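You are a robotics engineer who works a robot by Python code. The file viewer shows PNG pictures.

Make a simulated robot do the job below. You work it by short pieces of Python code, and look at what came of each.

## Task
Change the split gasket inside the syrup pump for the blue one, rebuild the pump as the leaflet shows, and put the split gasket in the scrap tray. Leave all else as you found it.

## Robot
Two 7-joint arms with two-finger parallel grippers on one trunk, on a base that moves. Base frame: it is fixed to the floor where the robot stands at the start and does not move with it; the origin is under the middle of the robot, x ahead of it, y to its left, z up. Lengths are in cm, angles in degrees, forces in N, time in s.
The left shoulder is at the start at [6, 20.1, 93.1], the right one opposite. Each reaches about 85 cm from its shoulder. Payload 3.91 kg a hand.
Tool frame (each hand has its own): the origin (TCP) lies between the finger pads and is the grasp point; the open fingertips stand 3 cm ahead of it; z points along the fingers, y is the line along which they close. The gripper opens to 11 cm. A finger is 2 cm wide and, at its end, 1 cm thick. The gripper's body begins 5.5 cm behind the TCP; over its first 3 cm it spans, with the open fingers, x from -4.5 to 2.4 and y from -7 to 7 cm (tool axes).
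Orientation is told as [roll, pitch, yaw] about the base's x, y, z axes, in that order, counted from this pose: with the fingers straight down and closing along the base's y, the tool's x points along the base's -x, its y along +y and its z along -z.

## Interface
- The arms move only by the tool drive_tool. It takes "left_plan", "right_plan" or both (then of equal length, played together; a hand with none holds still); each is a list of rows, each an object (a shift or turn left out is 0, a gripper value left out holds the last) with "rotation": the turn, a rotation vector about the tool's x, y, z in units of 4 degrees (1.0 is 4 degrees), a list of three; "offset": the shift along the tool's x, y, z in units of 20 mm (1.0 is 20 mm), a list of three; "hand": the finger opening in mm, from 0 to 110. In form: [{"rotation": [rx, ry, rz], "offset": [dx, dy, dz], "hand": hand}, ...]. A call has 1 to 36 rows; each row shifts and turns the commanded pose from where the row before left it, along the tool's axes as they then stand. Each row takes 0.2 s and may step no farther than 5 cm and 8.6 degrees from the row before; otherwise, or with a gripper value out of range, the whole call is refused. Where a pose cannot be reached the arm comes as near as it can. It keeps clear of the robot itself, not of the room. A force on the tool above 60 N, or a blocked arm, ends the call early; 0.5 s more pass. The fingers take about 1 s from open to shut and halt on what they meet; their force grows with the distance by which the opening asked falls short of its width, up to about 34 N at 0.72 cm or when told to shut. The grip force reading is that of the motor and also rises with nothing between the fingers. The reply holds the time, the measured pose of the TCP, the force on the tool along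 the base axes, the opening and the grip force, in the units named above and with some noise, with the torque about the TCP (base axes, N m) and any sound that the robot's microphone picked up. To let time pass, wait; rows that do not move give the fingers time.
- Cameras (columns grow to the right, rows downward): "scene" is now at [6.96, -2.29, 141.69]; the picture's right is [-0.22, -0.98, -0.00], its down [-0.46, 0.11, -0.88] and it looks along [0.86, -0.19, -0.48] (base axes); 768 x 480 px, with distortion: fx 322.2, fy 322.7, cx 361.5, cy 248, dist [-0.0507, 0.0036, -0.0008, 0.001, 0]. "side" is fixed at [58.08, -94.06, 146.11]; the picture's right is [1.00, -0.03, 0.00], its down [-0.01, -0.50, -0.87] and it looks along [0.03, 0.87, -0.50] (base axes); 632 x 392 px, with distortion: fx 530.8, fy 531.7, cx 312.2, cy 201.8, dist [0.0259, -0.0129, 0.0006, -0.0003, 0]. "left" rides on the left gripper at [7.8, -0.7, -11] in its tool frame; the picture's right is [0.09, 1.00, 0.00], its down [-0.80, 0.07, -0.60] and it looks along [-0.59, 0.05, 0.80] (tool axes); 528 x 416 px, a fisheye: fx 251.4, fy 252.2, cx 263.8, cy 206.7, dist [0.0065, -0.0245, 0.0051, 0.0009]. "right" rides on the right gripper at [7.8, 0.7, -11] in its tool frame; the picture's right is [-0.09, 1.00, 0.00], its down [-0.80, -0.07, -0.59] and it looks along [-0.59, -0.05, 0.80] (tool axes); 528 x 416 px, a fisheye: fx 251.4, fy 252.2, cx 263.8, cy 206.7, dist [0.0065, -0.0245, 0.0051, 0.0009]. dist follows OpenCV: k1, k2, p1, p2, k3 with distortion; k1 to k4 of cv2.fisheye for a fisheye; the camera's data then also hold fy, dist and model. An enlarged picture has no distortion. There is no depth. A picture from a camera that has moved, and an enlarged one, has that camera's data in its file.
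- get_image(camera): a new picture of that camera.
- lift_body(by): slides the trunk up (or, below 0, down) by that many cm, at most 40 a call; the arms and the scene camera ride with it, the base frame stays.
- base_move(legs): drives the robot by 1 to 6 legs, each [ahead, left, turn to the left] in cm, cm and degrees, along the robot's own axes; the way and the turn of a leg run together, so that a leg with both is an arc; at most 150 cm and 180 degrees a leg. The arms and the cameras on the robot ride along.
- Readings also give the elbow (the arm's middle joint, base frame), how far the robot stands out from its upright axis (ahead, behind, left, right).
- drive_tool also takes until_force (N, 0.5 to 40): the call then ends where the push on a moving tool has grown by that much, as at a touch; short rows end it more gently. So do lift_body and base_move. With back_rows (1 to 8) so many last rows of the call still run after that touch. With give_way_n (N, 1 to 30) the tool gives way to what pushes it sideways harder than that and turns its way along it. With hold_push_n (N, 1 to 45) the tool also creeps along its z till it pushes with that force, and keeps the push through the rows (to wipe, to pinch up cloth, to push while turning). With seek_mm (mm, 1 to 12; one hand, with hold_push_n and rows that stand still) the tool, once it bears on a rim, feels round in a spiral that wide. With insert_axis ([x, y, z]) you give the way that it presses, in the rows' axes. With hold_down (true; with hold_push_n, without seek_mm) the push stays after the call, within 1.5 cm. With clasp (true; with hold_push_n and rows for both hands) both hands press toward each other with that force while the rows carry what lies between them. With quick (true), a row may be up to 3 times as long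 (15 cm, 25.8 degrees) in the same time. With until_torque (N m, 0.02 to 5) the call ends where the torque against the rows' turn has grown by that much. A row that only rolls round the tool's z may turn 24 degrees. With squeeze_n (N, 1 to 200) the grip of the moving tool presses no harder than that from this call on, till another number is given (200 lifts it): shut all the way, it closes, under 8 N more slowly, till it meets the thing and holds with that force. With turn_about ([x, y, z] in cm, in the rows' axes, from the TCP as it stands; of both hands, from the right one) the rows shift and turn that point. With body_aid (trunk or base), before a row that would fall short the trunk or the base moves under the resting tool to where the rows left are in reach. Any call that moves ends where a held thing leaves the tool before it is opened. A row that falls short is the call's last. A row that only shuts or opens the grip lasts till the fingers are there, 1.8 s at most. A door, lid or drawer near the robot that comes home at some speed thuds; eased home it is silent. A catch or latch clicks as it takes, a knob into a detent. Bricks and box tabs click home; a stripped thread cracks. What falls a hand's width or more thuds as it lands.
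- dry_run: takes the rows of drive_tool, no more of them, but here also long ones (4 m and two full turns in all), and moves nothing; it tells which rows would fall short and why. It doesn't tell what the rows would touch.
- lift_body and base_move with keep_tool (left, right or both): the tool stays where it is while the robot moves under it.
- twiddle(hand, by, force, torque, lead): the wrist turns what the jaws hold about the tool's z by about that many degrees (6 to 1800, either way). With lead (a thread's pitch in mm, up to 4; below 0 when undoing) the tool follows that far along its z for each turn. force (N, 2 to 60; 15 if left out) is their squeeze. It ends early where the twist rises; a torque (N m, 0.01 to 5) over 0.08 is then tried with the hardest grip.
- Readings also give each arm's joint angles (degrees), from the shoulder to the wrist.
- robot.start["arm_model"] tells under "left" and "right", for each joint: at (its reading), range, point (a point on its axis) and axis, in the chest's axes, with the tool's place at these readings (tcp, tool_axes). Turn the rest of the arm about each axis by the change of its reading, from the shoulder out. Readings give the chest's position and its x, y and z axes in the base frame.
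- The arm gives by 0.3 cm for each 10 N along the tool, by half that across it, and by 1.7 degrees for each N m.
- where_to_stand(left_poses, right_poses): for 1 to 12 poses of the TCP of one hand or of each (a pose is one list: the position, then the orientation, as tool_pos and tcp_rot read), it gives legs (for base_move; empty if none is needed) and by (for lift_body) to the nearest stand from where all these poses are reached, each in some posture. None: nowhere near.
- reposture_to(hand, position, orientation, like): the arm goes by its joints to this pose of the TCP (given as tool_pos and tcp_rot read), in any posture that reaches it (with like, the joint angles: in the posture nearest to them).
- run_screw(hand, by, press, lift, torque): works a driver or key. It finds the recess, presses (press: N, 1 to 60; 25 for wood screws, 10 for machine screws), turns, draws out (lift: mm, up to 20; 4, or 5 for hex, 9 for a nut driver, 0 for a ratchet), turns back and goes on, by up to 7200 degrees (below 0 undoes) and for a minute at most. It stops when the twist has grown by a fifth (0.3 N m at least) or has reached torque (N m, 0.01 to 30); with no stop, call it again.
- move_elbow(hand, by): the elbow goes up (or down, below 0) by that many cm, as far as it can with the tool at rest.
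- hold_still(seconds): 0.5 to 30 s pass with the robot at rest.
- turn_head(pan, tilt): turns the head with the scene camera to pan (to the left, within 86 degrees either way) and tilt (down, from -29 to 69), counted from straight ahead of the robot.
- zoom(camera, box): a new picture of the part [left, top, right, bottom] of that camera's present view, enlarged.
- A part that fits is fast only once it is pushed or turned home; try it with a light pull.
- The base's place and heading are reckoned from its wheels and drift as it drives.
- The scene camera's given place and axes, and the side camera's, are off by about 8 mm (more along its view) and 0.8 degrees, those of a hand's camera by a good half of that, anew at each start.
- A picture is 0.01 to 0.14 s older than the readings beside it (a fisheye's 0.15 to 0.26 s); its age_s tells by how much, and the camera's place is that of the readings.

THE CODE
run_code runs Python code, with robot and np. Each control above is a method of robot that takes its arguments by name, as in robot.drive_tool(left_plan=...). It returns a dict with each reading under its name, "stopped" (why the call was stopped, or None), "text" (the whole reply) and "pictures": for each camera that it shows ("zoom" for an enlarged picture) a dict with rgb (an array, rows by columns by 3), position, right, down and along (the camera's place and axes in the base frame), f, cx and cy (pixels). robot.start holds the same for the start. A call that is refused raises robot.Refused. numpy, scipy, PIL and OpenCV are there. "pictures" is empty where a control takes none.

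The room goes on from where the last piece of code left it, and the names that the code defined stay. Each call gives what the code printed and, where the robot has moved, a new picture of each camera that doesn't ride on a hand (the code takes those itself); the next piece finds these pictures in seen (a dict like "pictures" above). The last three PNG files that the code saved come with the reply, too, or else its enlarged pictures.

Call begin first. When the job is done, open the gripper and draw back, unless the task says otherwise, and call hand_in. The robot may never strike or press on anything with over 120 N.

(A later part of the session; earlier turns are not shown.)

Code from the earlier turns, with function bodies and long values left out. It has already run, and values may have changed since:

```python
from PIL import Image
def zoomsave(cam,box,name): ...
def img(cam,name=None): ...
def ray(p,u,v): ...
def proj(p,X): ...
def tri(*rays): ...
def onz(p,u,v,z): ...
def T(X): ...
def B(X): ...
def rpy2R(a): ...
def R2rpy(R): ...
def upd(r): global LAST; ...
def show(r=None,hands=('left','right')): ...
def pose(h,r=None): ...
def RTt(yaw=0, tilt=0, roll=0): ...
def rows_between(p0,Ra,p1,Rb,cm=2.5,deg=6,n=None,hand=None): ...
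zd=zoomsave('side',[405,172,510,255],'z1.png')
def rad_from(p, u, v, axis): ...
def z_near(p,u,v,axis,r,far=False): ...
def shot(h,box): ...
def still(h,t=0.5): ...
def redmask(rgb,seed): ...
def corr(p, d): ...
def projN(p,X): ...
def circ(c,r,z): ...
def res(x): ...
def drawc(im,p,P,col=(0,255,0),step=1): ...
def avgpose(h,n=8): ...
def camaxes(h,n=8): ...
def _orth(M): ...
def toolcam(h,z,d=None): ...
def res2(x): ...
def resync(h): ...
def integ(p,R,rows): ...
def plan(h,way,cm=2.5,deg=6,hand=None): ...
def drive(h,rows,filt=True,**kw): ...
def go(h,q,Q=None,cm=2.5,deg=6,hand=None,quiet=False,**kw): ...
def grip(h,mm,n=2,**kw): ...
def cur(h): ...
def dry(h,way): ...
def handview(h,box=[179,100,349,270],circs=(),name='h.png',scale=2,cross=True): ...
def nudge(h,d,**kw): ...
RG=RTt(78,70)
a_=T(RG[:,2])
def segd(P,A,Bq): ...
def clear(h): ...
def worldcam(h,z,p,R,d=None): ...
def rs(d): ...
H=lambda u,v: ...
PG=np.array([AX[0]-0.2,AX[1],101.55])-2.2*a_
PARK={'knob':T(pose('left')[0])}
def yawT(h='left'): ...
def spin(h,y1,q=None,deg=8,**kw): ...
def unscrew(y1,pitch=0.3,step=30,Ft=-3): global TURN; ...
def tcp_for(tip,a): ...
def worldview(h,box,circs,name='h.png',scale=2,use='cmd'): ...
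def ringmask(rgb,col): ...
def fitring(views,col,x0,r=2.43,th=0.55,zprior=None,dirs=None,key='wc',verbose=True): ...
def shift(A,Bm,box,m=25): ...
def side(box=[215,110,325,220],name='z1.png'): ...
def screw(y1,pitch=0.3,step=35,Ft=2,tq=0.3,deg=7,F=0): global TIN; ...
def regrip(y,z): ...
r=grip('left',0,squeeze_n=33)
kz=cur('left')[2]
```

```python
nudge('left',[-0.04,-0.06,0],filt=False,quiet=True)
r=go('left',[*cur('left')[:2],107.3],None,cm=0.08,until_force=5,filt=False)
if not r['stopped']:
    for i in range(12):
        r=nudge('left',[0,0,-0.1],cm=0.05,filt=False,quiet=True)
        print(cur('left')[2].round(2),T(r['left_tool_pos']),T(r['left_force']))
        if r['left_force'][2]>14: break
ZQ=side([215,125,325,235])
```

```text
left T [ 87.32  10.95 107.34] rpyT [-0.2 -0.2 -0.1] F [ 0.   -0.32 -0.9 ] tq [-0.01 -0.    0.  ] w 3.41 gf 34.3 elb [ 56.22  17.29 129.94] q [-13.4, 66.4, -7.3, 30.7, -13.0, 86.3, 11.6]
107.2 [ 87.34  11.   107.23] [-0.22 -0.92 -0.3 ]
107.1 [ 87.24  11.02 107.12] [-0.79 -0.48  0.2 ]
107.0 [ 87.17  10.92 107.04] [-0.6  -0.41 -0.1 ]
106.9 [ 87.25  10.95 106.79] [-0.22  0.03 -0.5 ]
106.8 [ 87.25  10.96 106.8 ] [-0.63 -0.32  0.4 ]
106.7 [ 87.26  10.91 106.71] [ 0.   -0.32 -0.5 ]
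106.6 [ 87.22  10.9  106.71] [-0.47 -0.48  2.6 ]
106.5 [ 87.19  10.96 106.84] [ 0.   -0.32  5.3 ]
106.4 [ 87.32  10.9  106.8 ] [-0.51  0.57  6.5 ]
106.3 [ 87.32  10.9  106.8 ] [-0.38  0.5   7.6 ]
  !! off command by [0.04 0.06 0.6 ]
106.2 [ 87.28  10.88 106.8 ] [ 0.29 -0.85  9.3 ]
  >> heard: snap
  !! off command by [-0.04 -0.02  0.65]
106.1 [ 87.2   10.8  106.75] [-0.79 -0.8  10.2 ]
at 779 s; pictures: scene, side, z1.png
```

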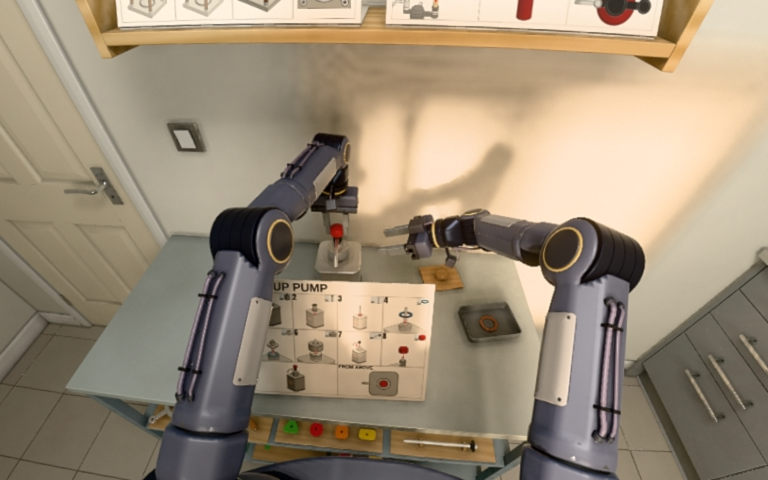

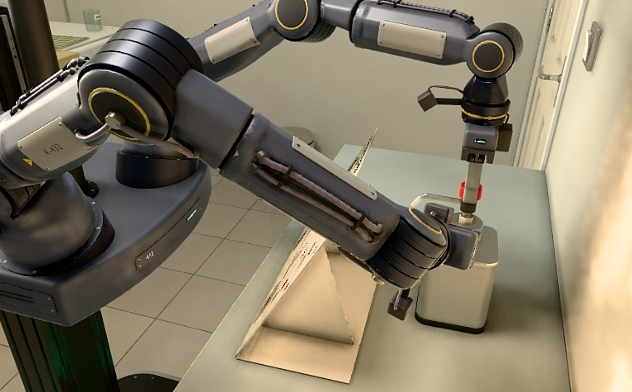

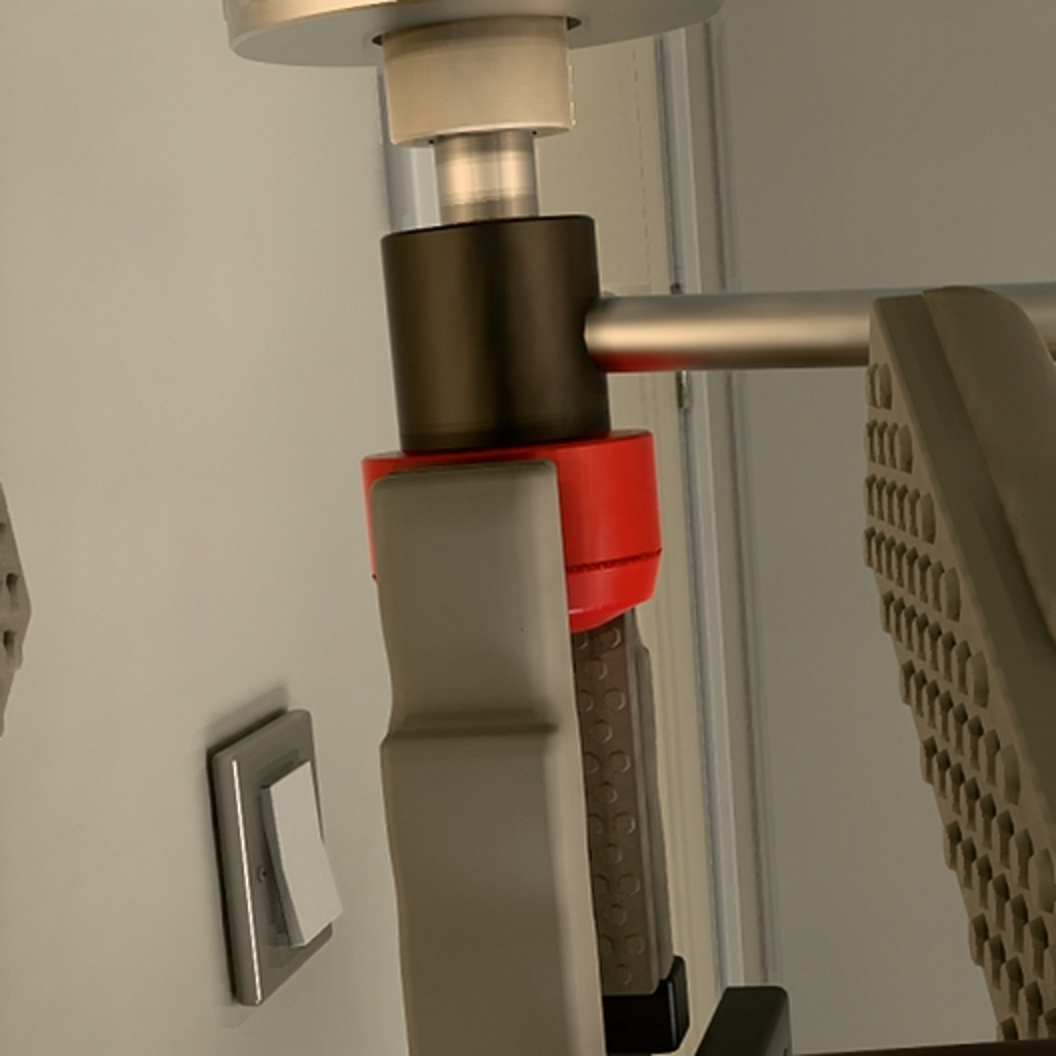

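```python
r=go('left',[*cur('left')[:2],107.6],None,cm=0.15,filt=False)
ZR=side([215,125,325,235],'z0.png')
r=go('left',[*cur('left')[:2],106.3],None,cm=0.08,until_force=3,filt=False)
grip('left',40,n=3); grip('left',60,n=3)
go('left',[*cur('left')[:2],111],RTt(0),cm=1,until_force=3)
kz=cur('left')[2]
F1=handview('left',box=[179,40,349,210],circs=[],scale=1,name='h0.png')
ZS=side([200,70,360,230])
```

```text
left T [ 87.32  10.89 107.76] rpyT [-0.1  0.   0.2] F [-0.19 -0.06 -0.9 ] tq [ 0.   -0.03 -0.01] w 3.41 gf 34.1 elb [ 56.24  17.25 130.1 ] q [-13.5, 66.6, -7.3, 29.8, -13.0, 87.4, 11.5]
  >> stopped in row 16 (left hand): the force on the tool changed by as much as was asked; the commanded pose now lies on the row's line, as far along as the tool got
left T [ 87.21  10.99 106.82] rpyT [-0.3 -0.1  0. ] F [ 0.89 -0.44 -0.8 ] tq [-0.04 -0.07 -0.06] w 3.41 gf 33.8 elb [ 55.96  17.48 130.08] q [-13.2, 66.3, -7.3, 32.0, -12.9, 85.4, 11.6]
STOPPED stopped in row 16 (left hand): the force on the tool changed by as much as was asked; the commanded pose now lies on the row's line, as far along as the tool got
left T [ 87.17  10.95 111.14] rpyT [ 0.2  0.1 -0. ] F [ 0.19 -0.25  0.1 ] tq [-0.01  0.01 -0.02] w 5.99 gf 0.2 elb [ 56.14  16.93 130.21] q [-14.4, 66.5, -7.5, 24.2, -13.1, 93.4, 10.9]
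at 791 s; pictures: scene, side, z0.png, h0.png, z1.png
```

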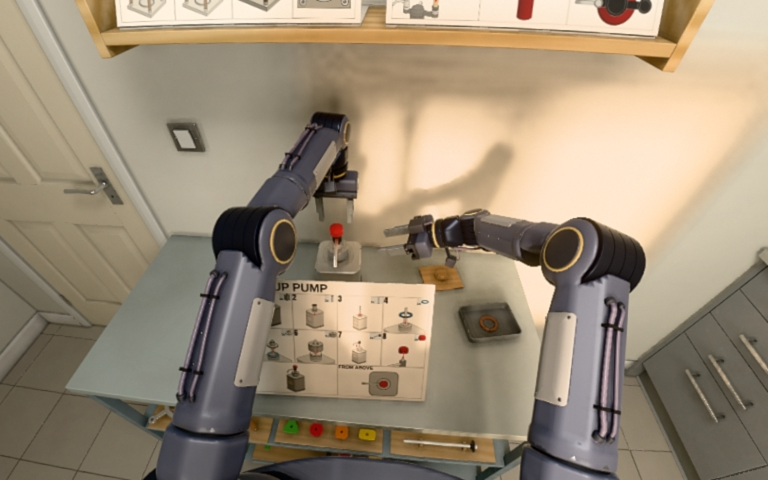

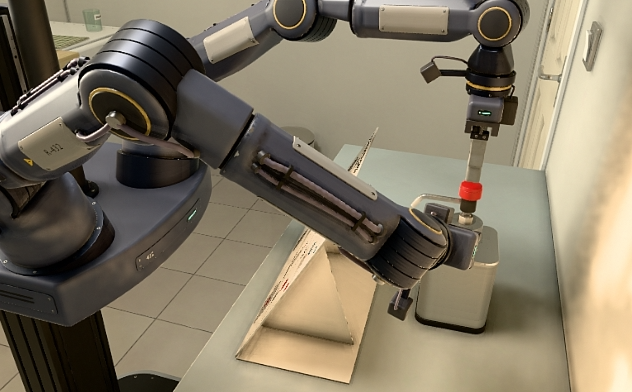

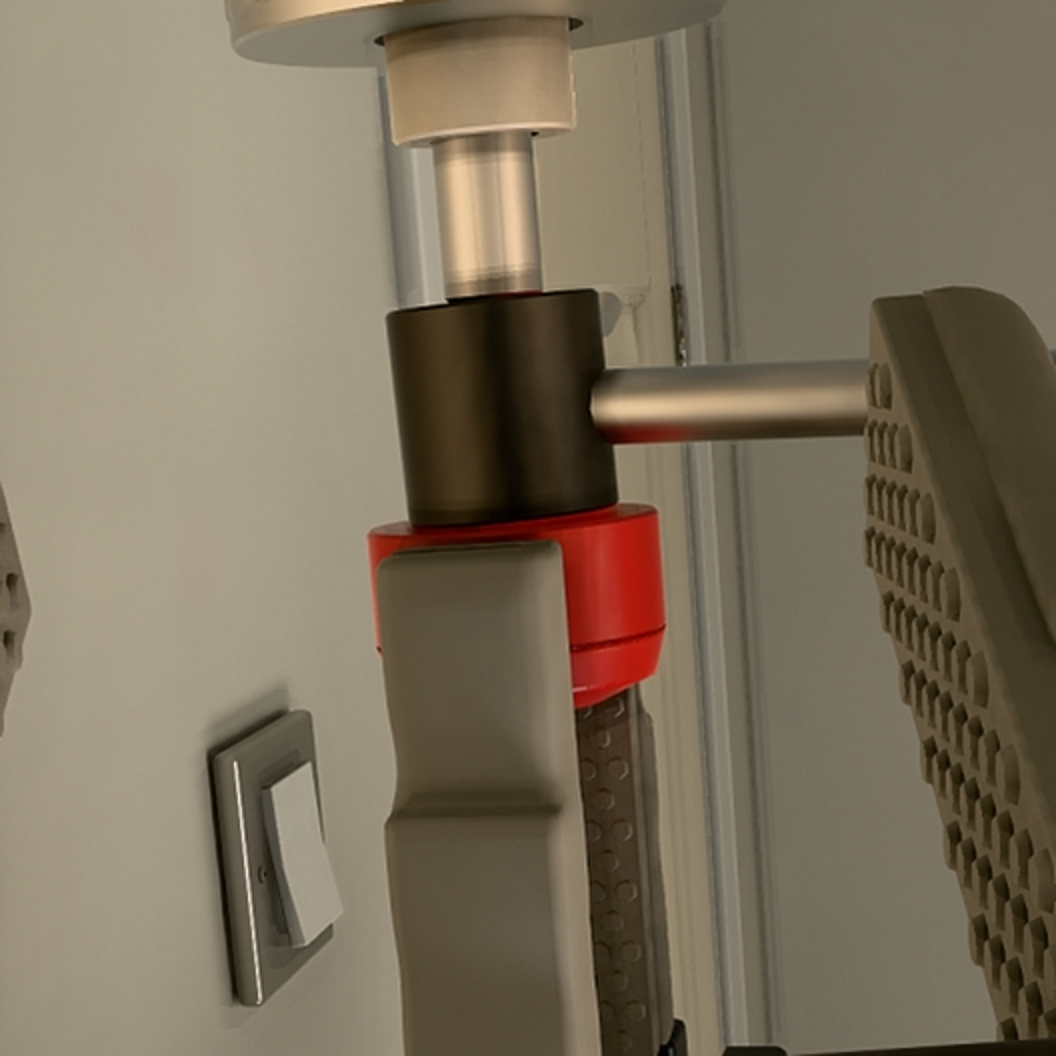

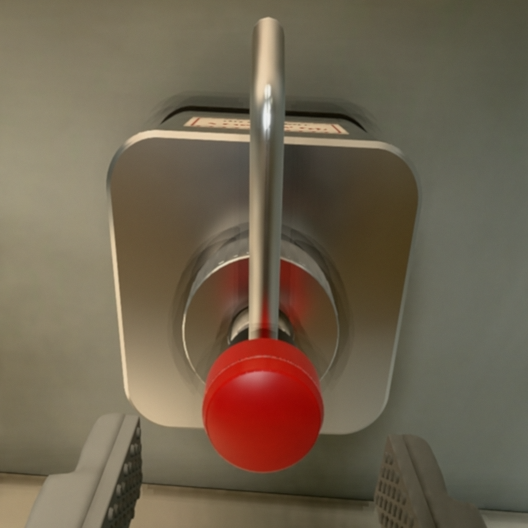

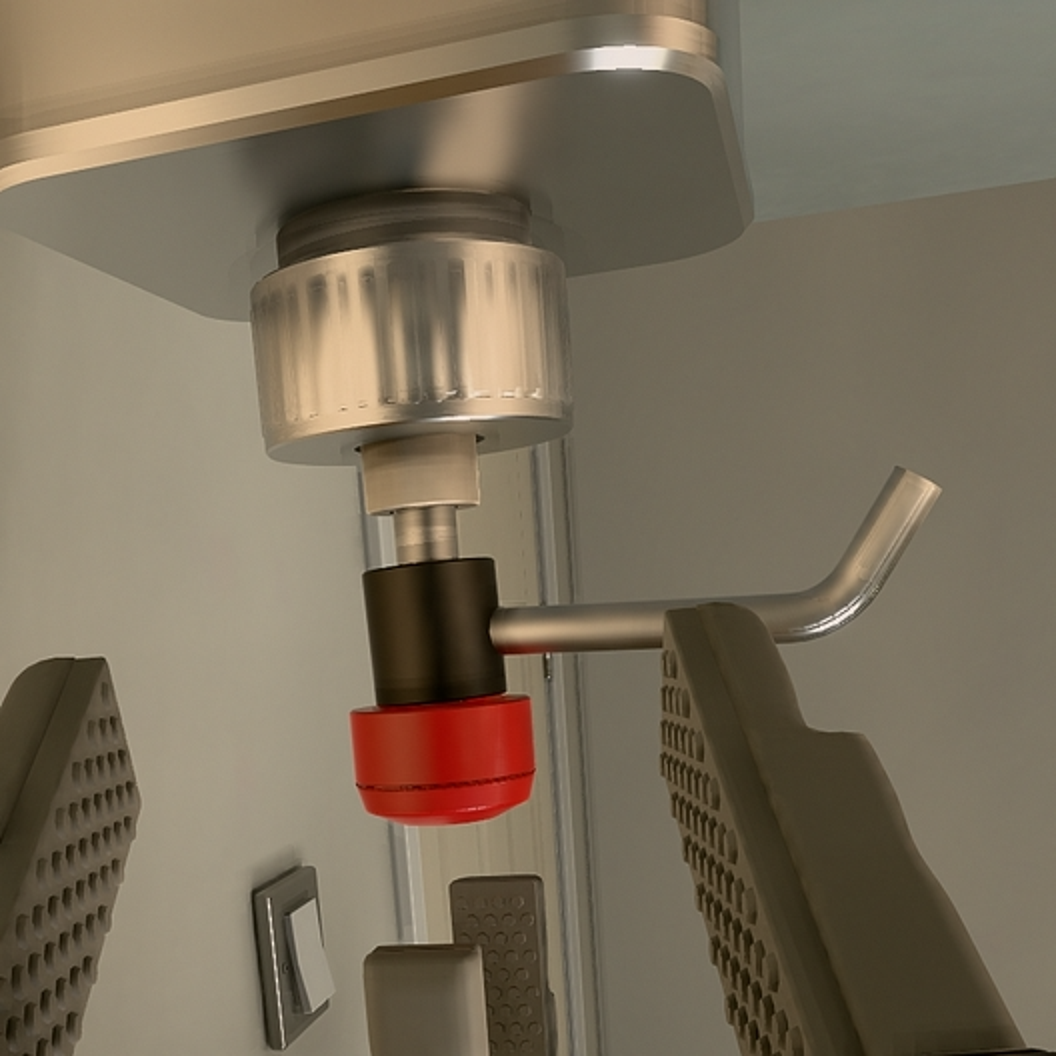

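```python
go('left',[78,16,118],RTt(0),cm=2,quiet=True)
go('left',[58,30,128],RTt(0),cm=3,hand=110)
resync('right')
go('right',PG-20*a_+[0,0,4],RG,cm=2,quiet=True); clear('right')
go('right',[74,-28,122],RTt(40,35),cm=3,quiet=True); clear('right')
go('right',[56,-30,130],RTt(0),cm=3,hand=110); clear('right')
r=still('left',2)
zfin=zoomsave('side',[405,172,510,255],'z1.png')
Image.fromarray(np.vstack([zd['rgb'],zfin['rgb']])).save('m.png')
zoomsave('scene',[400,250,540,350],'z2.png')
```

```text
left T [ 57.92  29.86 128.1 ] rpyT [-0.   0.3 -0. ] F [-0.53 -0.6   0.4 ] tq [ 0.   -0.03  0.03] w 10.97 gf 0.0 elb [ 26.68  30.88 146.51] q [-14.3, 0.7, -11.3, 86.1, -19.9, 94.2, 1.9]
right wrist [ 78.64 -28.24 120.27] elbow [ 51.17 -31.68 134.82] cam [ 79.28 -22.   109.68] | leaflet dist: forearm 21.9 hand 14.5 cam 13.5
right wrist [ 64.89 -35.41 138.87] elbow [ 34.62 -30.53 145.69] cam [ 63.67 -35.48 126.62] | leaflet dist: forearm 38.9 hand 21.3 cam 30.0
right T [ 56.02 -30.07 129.95] rpyT [-0.1  0.  -0.1] F [ 0.35 -0.09 -0.7 ] tq [ 0.02 -0.    0.01] w 10.96 gf 0.0 elb [ 25.31 -33.1  146.51] q [-28.6, -1.8, -20.7, 86.3, -20.8, 97.7, 5.4]
right wrist [ 56.02 -30.04 150.45] elbow [ 25.31 -33.1  146.51] cam [ 48.22 -29.34 140.95] | leaflet dist: forearm 48.2 hand 31.2 cam 42.9
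at 805 s; pictures: scene, side, z1.png, m.png, z2.png
```

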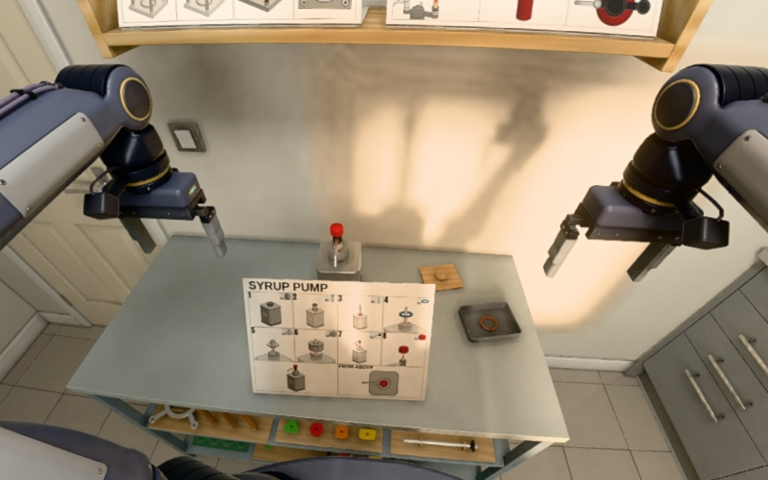

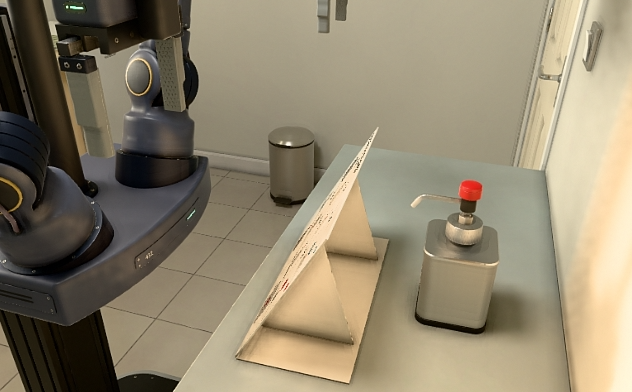

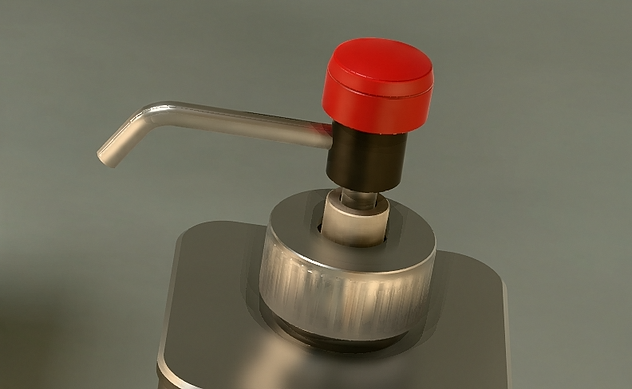

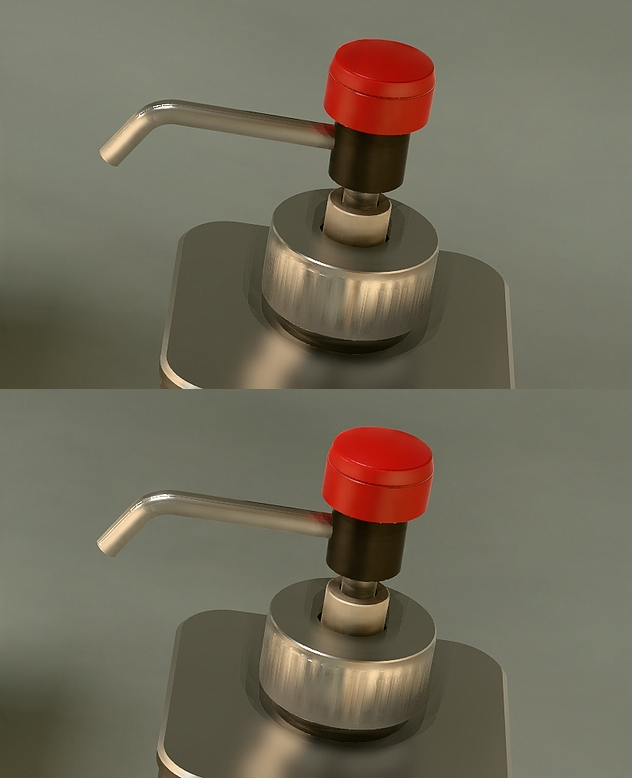

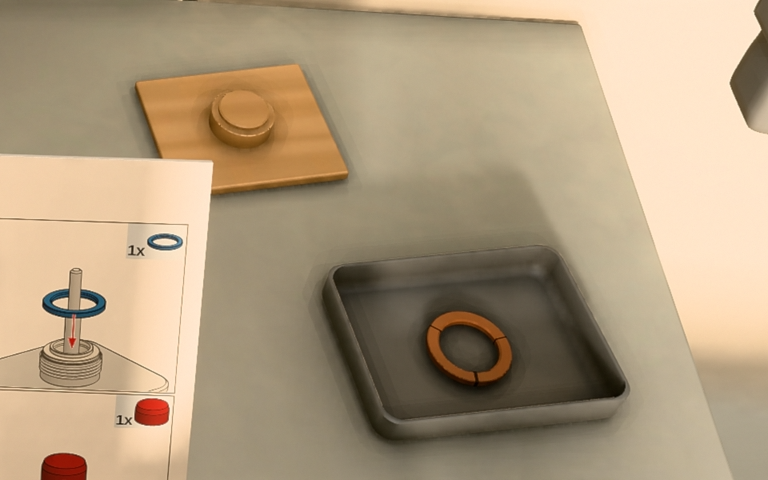

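Request:
hand_in()

```text
Handed in.
```

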